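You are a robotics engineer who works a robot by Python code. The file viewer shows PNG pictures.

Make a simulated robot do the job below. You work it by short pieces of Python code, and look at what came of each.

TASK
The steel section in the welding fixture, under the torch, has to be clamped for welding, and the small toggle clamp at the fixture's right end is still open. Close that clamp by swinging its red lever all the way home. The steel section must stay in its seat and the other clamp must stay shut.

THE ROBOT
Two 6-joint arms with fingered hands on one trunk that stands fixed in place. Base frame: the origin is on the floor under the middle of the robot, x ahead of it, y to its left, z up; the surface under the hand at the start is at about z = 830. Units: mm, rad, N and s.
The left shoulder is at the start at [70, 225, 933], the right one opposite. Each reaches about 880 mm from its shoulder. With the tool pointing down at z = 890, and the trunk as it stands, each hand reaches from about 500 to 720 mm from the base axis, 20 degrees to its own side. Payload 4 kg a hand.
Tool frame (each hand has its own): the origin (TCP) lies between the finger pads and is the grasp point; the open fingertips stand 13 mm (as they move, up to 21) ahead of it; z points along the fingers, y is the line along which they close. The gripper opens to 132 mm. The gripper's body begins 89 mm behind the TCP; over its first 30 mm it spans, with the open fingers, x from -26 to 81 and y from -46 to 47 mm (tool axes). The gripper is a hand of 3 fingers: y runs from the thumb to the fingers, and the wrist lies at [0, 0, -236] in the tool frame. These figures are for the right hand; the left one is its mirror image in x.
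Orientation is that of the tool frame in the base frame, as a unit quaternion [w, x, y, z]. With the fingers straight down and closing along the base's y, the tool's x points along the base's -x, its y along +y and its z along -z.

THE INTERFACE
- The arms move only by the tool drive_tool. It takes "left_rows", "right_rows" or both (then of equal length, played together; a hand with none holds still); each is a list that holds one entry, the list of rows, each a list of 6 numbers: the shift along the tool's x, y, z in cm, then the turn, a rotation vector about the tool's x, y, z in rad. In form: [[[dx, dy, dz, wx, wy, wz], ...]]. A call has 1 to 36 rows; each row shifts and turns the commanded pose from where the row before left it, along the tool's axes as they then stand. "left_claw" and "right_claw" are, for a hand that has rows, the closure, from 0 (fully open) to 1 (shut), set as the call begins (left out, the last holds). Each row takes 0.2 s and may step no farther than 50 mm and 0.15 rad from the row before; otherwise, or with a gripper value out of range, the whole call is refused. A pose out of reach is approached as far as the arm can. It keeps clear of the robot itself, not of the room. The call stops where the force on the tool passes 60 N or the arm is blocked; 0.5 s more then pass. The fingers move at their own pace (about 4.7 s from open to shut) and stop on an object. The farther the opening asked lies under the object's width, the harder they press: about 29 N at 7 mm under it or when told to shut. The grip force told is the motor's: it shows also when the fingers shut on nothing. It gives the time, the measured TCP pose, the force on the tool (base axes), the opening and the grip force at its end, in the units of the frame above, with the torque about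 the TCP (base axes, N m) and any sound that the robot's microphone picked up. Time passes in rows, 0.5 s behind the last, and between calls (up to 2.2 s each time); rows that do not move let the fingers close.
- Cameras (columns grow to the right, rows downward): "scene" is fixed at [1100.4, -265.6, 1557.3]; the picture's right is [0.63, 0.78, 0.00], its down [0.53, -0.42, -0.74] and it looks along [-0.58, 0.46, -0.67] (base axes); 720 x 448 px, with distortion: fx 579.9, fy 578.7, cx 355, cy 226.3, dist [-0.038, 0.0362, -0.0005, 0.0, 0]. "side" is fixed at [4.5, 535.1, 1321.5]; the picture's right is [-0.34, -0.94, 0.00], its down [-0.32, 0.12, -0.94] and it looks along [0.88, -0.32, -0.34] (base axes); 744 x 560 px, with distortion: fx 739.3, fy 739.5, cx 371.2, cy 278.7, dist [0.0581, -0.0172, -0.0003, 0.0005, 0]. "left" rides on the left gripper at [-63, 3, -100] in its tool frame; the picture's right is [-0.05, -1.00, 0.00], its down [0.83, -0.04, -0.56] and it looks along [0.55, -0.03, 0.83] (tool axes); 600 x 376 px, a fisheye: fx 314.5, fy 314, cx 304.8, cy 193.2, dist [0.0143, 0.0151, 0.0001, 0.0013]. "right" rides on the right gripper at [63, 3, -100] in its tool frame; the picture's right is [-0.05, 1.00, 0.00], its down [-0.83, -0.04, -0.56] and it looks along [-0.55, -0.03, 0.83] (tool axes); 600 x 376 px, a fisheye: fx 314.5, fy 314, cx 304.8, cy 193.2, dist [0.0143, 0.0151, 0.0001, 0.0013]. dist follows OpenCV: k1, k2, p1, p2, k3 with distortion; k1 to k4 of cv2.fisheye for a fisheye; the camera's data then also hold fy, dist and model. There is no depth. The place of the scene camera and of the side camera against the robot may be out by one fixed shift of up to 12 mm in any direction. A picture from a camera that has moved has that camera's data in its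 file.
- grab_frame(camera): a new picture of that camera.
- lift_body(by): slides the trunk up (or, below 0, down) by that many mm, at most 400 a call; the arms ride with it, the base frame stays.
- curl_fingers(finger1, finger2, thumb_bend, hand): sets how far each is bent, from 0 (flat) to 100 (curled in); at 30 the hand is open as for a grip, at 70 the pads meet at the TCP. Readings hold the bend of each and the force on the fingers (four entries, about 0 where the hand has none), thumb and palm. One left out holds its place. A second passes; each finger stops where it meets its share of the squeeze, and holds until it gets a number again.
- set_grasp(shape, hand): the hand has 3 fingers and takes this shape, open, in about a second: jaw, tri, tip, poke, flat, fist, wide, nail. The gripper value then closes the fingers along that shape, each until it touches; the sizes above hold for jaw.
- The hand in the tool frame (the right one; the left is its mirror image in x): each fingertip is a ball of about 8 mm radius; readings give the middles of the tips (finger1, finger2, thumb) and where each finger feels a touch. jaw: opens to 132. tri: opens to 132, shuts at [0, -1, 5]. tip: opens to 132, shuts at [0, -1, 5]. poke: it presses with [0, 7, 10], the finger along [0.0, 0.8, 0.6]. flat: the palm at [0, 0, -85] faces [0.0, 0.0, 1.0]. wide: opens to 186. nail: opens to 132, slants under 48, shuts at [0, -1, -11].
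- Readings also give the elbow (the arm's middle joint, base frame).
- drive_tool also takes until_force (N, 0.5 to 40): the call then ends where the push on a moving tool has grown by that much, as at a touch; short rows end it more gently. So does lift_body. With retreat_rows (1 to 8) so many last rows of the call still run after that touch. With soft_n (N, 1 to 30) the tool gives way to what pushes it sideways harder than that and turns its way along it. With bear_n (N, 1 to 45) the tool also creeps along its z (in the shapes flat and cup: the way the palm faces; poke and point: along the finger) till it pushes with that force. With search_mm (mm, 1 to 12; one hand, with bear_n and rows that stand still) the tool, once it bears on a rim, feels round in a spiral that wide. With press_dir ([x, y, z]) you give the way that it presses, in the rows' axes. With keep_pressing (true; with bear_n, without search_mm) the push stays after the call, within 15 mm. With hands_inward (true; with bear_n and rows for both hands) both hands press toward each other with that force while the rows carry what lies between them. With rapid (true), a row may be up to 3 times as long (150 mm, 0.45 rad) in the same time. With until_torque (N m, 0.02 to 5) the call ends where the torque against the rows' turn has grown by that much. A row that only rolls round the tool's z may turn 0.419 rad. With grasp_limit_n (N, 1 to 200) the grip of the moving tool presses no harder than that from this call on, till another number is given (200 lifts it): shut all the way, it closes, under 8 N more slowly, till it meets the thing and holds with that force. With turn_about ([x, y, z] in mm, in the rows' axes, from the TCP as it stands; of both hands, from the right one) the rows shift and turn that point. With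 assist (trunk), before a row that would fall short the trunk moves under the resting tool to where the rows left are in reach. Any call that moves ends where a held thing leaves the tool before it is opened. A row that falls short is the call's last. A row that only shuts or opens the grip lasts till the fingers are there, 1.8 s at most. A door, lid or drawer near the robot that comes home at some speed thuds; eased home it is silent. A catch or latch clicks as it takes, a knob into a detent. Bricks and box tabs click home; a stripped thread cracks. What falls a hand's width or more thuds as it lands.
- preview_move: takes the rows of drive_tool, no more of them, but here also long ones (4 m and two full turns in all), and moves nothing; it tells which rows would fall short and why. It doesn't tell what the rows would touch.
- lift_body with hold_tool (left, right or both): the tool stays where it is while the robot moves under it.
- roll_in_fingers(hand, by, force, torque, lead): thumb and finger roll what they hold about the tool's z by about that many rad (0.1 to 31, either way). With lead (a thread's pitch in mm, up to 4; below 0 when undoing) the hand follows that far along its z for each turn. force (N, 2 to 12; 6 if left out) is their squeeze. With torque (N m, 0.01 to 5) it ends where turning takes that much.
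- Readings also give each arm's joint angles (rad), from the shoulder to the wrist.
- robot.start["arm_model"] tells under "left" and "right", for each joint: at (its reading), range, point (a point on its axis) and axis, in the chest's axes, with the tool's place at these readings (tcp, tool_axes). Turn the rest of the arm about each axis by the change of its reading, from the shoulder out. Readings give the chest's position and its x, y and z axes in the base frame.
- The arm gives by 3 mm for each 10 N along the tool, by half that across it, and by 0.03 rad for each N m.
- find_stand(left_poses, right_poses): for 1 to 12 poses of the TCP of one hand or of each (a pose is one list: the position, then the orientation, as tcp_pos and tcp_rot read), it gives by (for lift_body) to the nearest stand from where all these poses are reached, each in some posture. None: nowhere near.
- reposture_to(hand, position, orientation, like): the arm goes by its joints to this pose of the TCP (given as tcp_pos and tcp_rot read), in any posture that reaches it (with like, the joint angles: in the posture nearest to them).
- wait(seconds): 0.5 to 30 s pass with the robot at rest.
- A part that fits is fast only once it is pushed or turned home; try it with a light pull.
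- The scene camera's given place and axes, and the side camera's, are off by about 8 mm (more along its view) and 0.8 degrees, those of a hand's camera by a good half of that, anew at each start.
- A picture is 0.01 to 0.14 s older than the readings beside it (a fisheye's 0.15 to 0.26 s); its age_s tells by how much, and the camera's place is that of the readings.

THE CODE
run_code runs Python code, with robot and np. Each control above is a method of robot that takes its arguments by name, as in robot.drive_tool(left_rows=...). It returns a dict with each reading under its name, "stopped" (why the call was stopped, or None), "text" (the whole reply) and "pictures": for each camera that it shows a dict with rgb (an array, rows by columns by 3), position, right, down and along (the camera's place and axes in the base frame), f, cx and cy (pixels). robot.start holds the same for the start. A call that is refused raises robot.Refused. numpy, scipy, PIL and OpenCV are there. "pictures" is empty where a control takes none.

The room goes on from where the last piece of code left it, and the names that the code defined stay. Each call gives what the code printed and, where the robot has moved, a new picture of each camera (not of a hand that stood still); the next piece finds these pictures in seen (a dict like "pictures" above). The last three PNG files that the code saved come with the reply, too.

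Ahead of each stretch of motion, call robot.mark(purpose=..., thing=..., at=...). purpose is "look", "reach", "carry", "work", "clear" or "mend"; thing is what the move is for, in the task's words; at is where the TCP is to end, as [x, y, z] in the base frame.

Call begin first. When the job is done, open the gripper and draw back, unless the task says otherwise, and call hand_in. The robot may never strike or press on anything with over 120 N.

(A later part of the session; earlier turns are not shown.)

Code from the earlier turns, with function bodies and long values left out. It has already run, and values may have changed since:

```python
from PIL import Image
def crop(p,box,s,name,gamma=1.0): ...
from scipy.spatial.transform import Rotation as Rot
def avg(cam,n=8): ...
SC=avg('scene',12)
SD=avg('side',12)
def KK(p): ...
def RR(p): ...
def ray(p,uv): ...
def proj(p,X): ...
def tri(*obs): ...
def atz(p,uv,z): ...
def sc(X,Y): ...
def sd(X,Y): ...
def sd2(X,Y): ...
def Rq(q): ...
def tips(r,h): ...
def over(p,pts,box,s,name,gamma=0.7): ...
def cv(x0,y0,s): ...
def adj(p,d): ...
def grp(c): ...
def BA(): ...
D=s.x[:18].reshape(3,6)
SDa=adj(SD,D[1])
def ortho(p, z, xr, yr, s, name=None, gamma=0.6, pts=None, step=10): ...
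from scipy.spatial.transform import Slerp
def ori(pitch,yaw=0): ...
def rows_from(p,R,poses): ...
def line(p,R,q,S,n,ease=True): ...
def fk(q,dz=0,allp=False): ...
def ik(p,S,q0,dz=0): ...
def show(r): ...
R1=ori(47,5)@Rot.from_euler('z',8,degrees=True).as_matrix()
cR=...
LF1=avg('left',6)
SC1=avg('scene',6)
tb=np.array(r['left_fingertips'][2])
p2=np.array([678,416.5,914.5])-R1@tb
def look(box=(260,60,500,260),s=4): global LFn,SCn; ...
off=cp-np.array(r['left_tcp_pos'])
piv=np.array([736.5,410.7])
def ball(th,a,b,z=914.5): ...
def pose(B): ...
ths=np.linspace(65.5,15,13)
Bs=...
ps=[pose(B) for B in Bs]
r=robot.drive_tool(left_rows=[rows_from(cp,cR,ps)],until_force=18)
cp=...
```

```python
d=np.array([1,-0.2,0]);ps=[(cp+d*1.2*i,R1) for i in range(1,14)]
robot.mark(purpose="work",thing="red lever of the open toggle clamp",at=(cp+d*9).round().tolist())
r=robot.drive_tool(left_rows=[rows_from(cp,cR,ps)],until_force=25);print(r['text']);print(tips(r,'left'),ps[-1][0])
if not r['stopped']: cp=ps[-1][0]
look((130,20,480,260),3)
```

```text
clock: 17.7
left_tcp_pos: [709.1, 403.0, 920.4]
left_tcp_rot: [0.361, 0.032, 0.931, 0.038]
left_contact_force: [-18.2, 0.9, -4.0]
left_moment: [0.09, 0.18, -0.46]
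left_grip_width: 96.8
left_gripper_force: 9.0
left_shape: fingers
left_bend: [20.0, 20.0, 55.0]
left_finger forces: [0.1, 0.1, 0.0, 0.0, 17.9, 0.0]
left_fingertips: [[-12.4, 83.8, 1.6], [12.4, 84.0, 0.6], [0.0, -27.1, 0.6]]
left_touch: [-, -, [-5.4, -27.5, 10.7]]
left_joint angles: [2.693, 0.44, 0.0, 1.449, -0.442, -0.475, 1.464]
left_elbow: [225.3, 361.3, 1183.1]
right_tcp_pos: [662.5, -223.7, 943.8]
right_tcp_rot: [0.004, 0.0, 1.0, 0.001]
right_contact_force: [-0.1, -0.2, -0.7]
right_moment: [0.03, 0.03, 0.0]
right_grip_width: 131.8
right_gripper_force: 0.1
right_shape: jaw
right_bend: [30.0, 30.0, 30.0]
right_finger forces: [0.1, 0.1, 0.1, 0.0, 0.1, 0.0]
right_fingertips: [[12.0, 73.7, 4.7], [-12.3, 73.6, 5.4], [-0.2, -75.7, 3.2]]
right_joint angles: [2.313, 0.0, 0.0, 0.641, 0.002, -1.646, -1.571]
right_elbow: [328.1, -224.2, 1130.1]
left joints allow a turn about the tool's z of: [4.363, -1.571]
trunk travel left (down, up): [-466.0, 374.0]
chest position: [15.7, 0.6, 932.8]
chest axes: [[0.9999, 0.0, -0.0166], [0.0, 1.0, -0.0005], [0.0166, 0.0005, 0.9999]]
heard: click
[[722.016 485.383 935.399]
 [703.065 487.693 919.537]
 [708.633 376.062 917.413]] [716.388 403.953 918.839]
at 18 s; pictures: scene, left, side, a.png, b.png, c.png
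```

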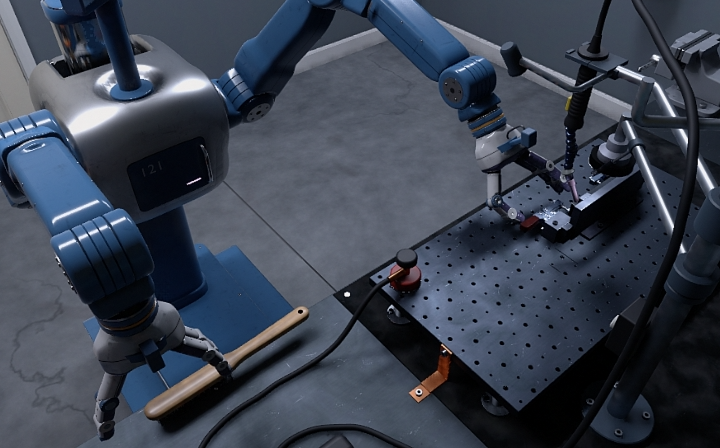

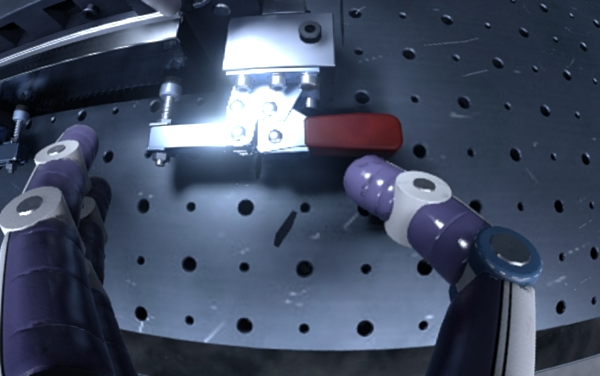

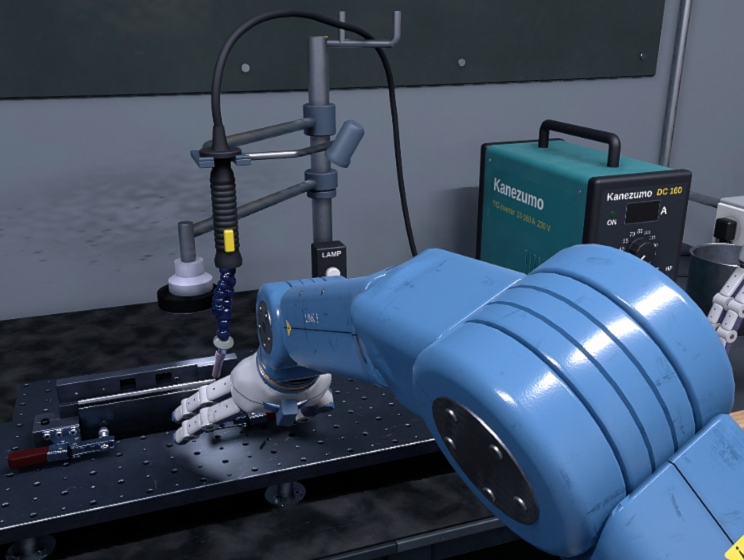

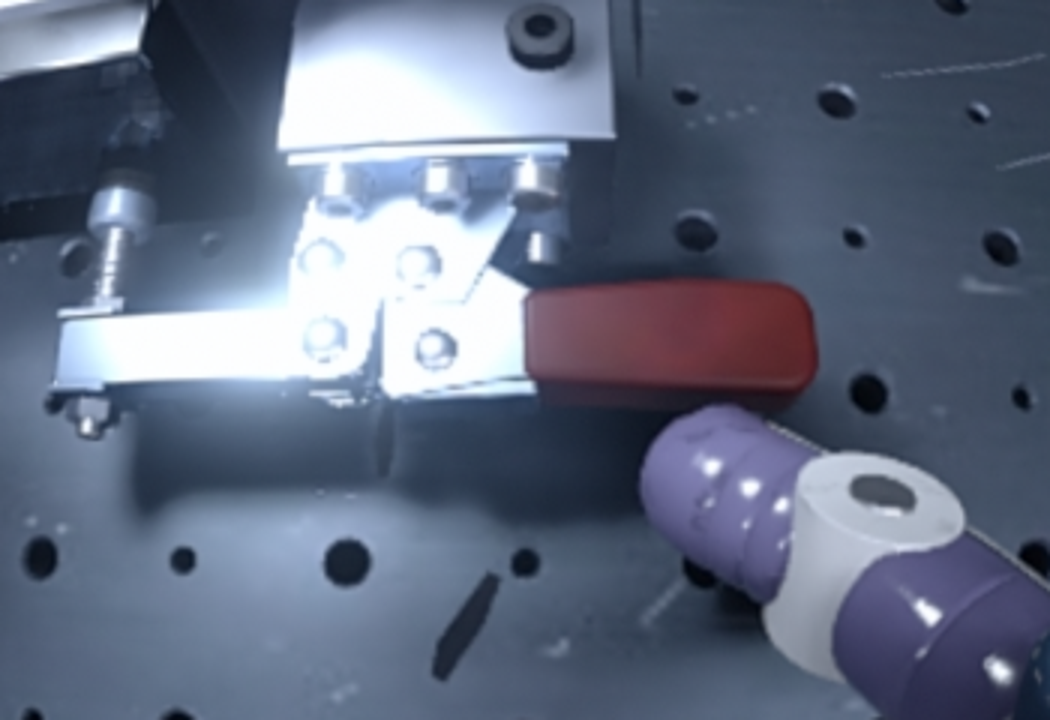

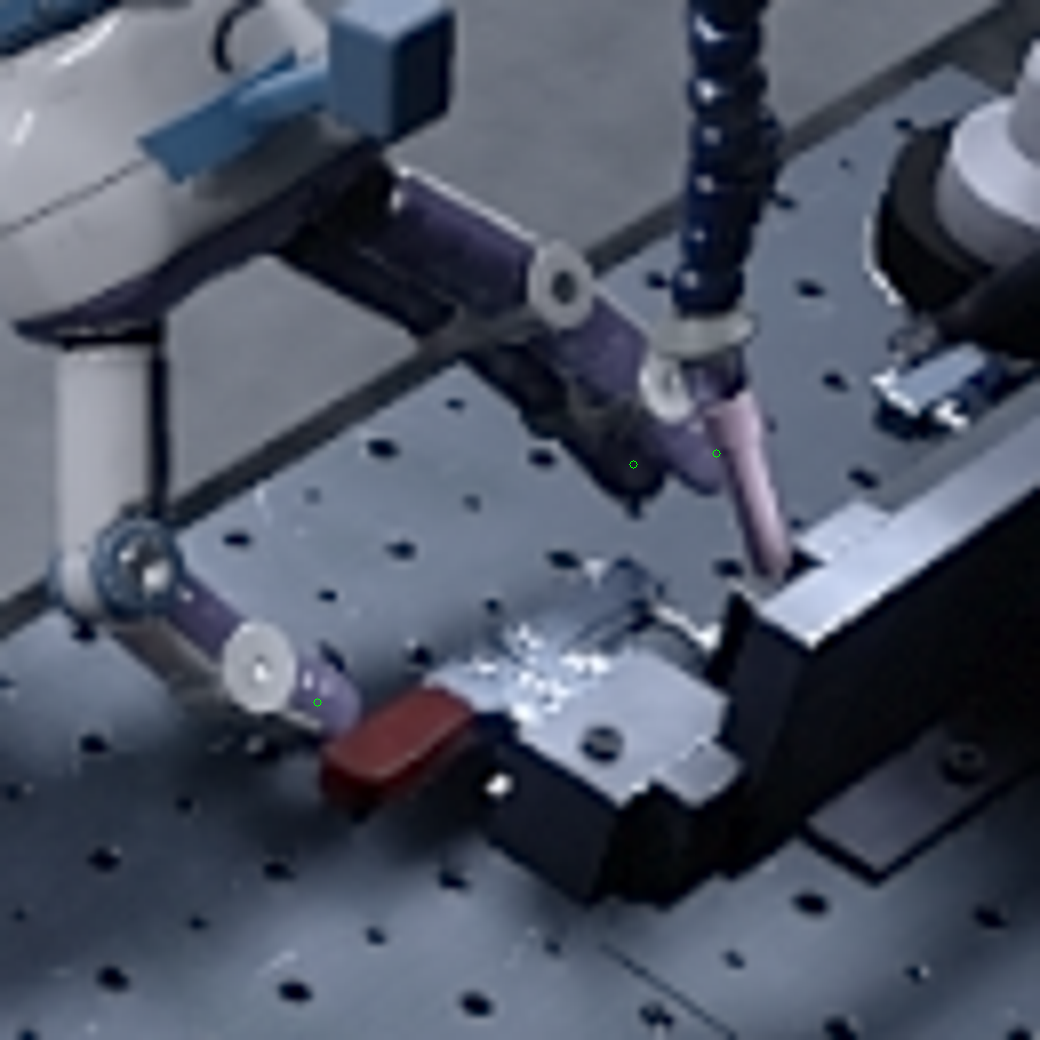

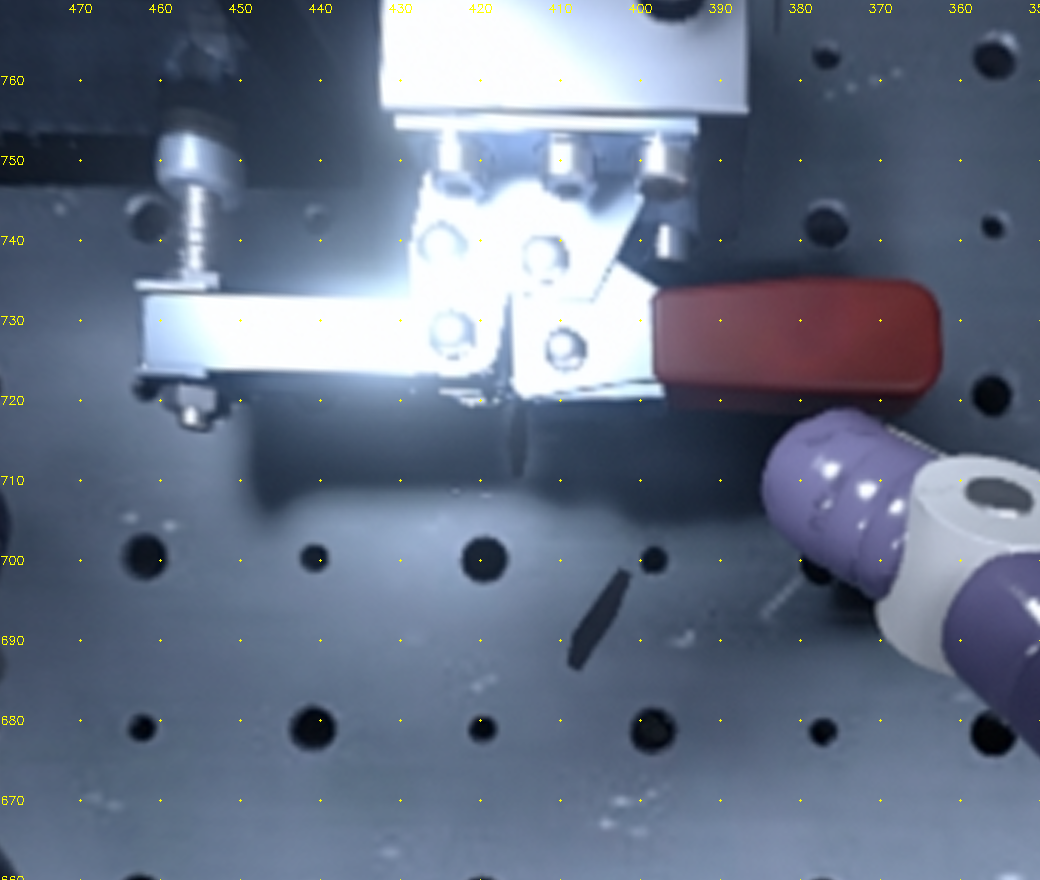

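```python
R2=ori(66,3);pe=np.array([605,385,1010.]);pm=cp+np.array([-70,0,8.])
sl=Slerp([0,1],Rot.from_matrix([R1,R2]));t=np.arange(1,13)/12;t=t*t*(3-2*t)
ps=[((1-a)**2*cp+2*a*(1-a)*pm+a*a*pe,sl(a**1.5).as_matrix()) for a in t]
rows=rows_from(cp,cR,ps);pv=robot.preview_move(left_rows=[rows])['text'];print(pv)
if pv.startswith('every row'):
    robot.mark(purpose="clear",thing="red lever of the closed toggle clamp",at=pe.tolist())
    r=robot.drive_tool(left_rows=[rows]);cp,cR=pe,R2;show(r);print(r['text'][-120:])
    LFn=avg('left',3);SDn=avg('side',8);SCn=avg('scene',8)
    Image.fromarray(np.vstack([ortho(SDa,919,(670,830),(350,660),4),ortho(adj(SDn,D[1]),919,(670,830),(350,660),4)])).save('a.png')
    crop(np.hstack([SC['rgb'][140:270,500:660],SCn['rgb'][140:270,500:660]]),(0,0,320,130),5,'b.png',0.6)
    crop(np.vstack([SD['rgb'][330:480,0:310],SDn['rgb'][330:480,0:310]]),(0,0,310,300),4,'c.png',0.6)
```

```text
every row is in reach
left fingertips at the last pose, as now bent (base frame): [[611.0, 470.0, 1016.0], [589.0, 469.0, 1007.0], [606.0, 359.0, 1012.0]]
stopped None
  clock 20.5
  left_tcp_pos [604.3, 386.5, 1011.6]
  left_tcp_rot [0.211, -0.027, 0.977, 0.007]
  left_contact_force [0.1, 0.3, 0.1]
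  left_moment [0.03, 0.01, 0.0]
  left_grip_width 99.2
  left_gripper_force 0.1
  left_shape fingers
  left_bend [20.0, 20.0, 54.0]
  left_finger forces [0.0, 0.1, 0.0, 0.0, 0.0, 0.0]
  left_fingertips [[-12.4, 83.8, 1.6], [12.4, 84.0, 0.6], [0.0, -28.9, 0.4]]
  left_joint angles [2.911, 0.38, 0.0, 1.358, -0.36, -1.094, 1.543]
  left_elbow [167.6, 345.1, 1220.8]
  chest position [18.0, 0.7, 932.6]
]
chest position: [18.0, 0.7, 932.6]
chest axes: [[0.9998, 0.0, -0.0192], [0.0, 1.0, 0.0001], [0.0192, -0.0001, 0.9998]]
at 21 s; pictures: scene, left, side, a.png, b.png, c.png
```

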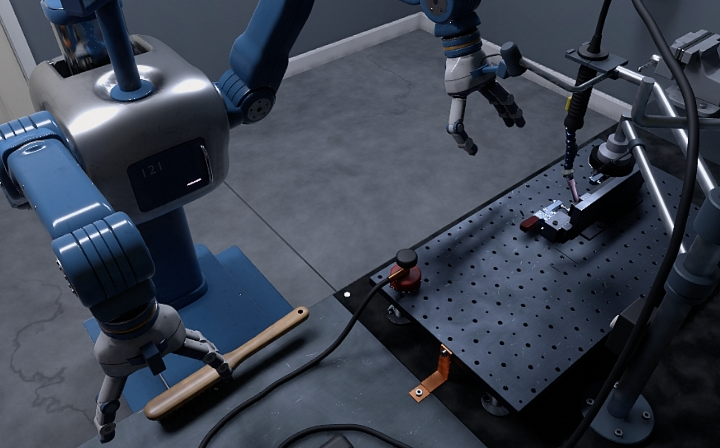

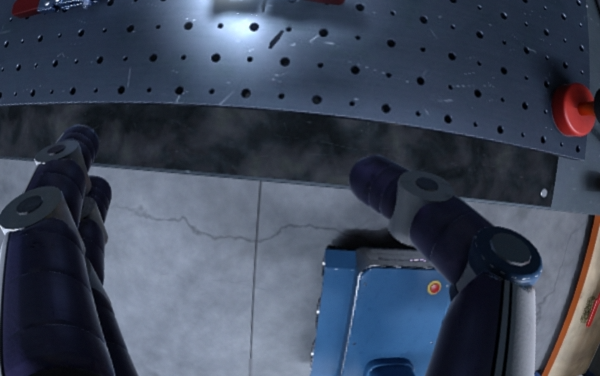

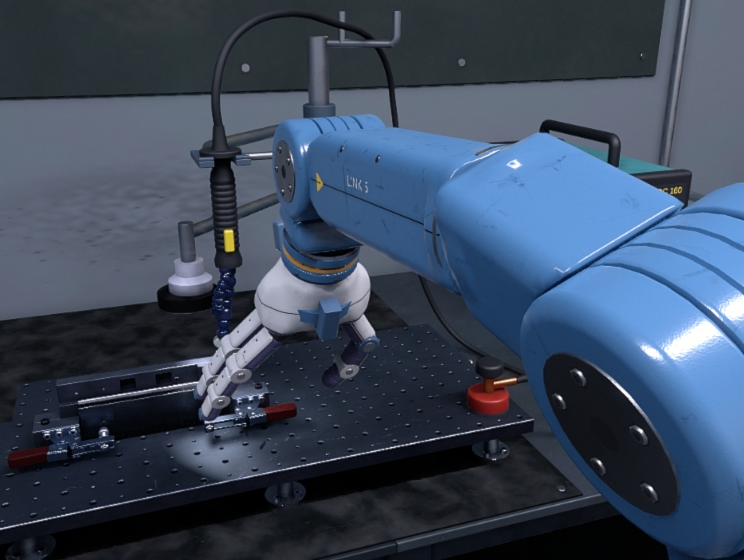

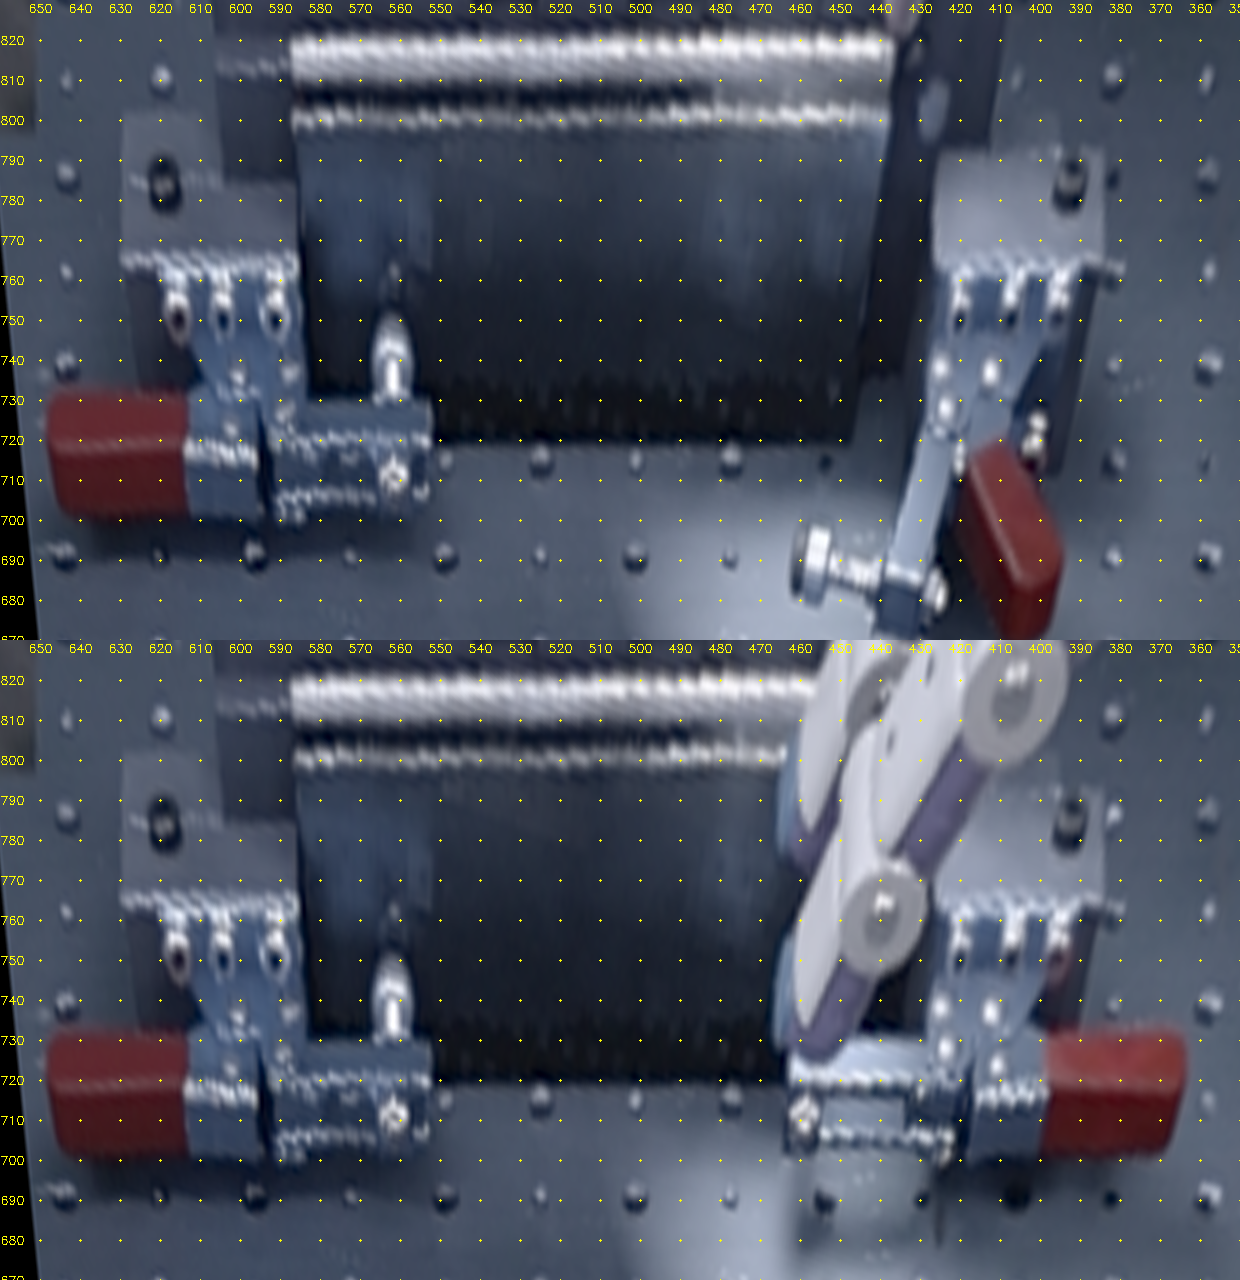

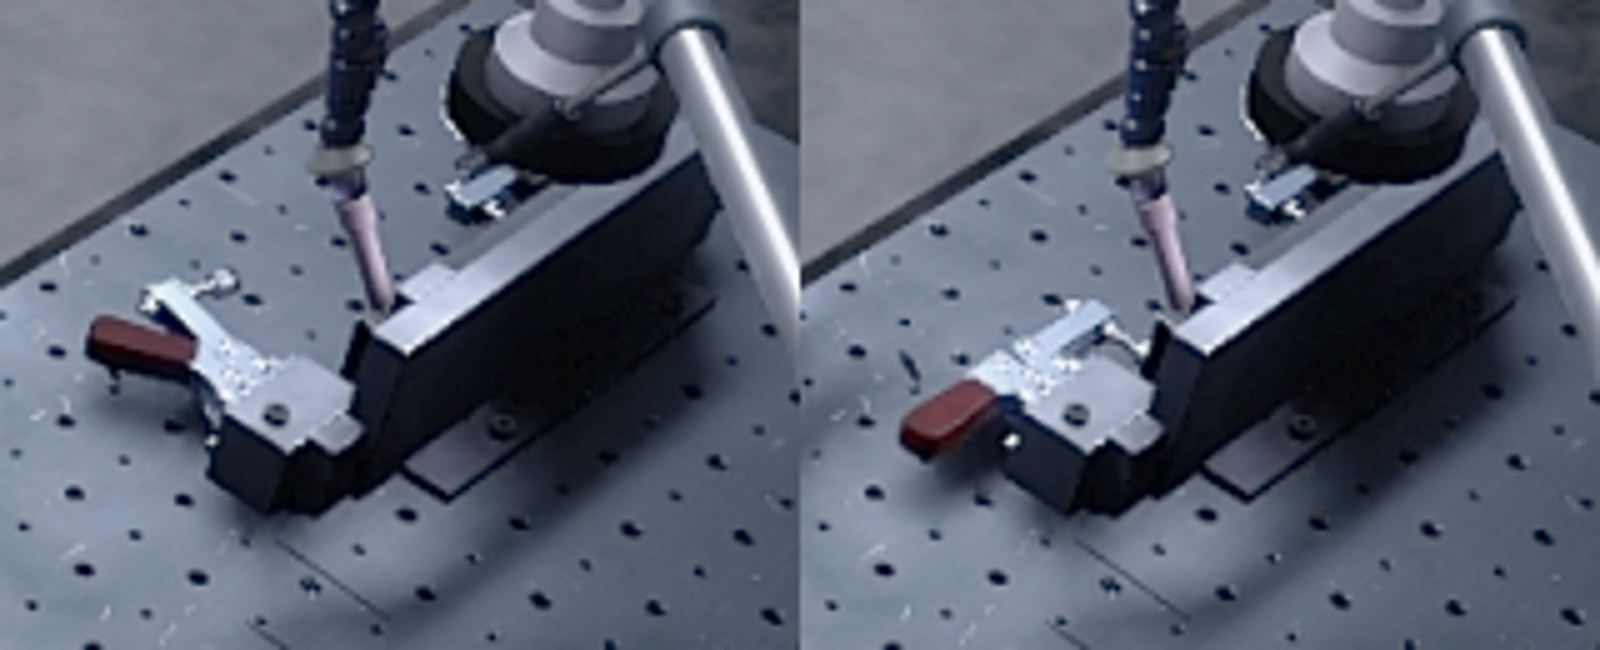

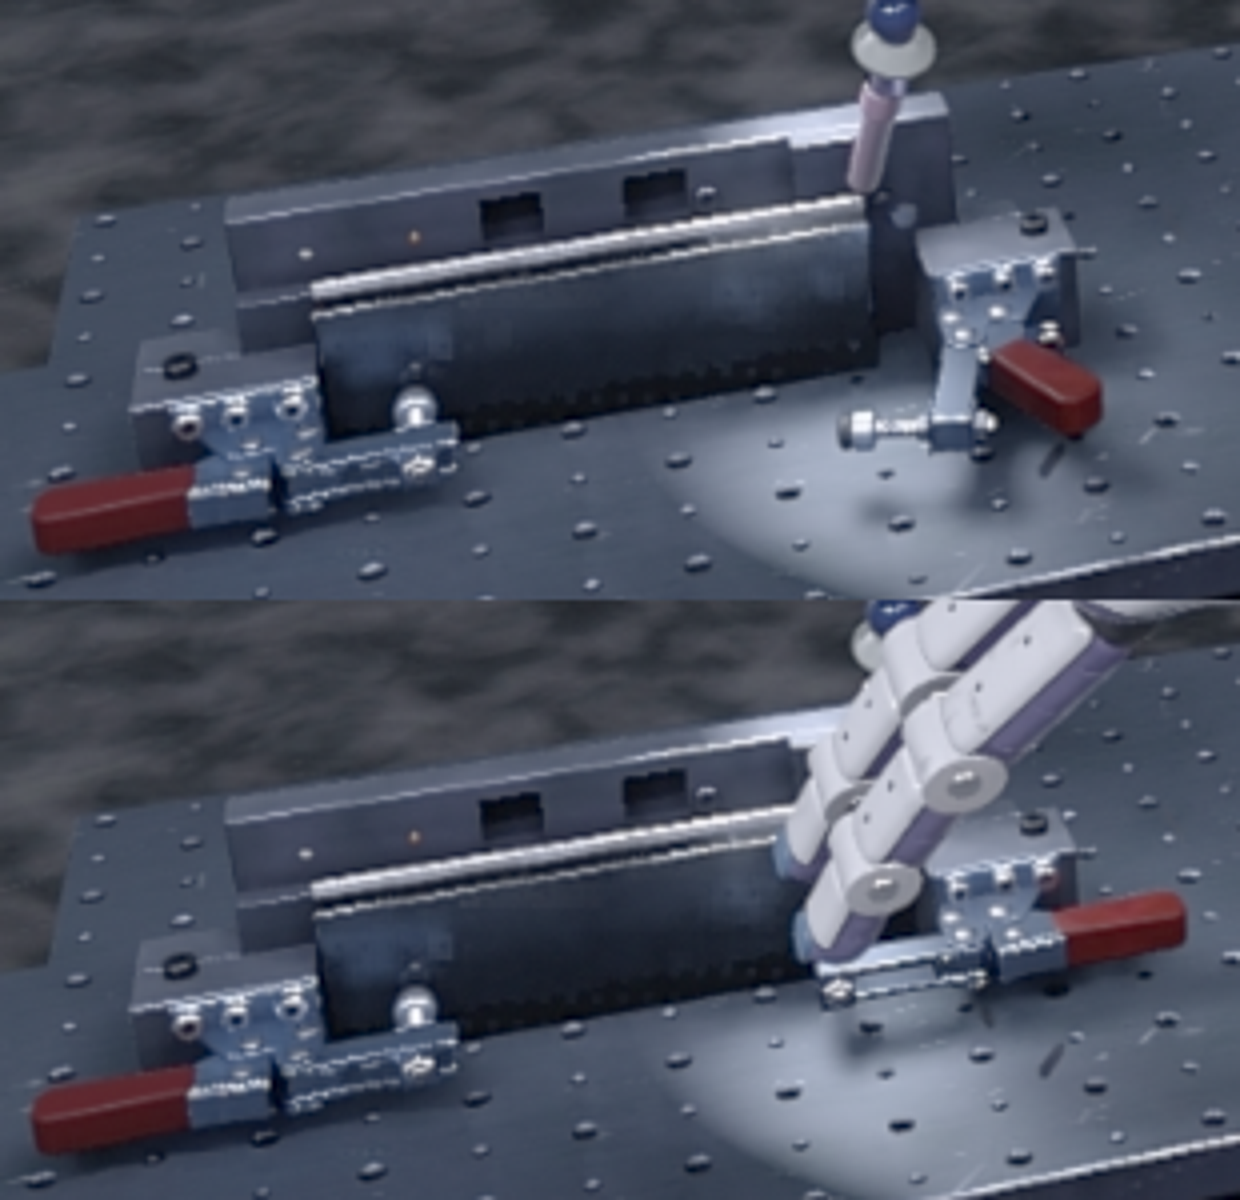

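Request:
hand_in()

```text
Handed in.
```

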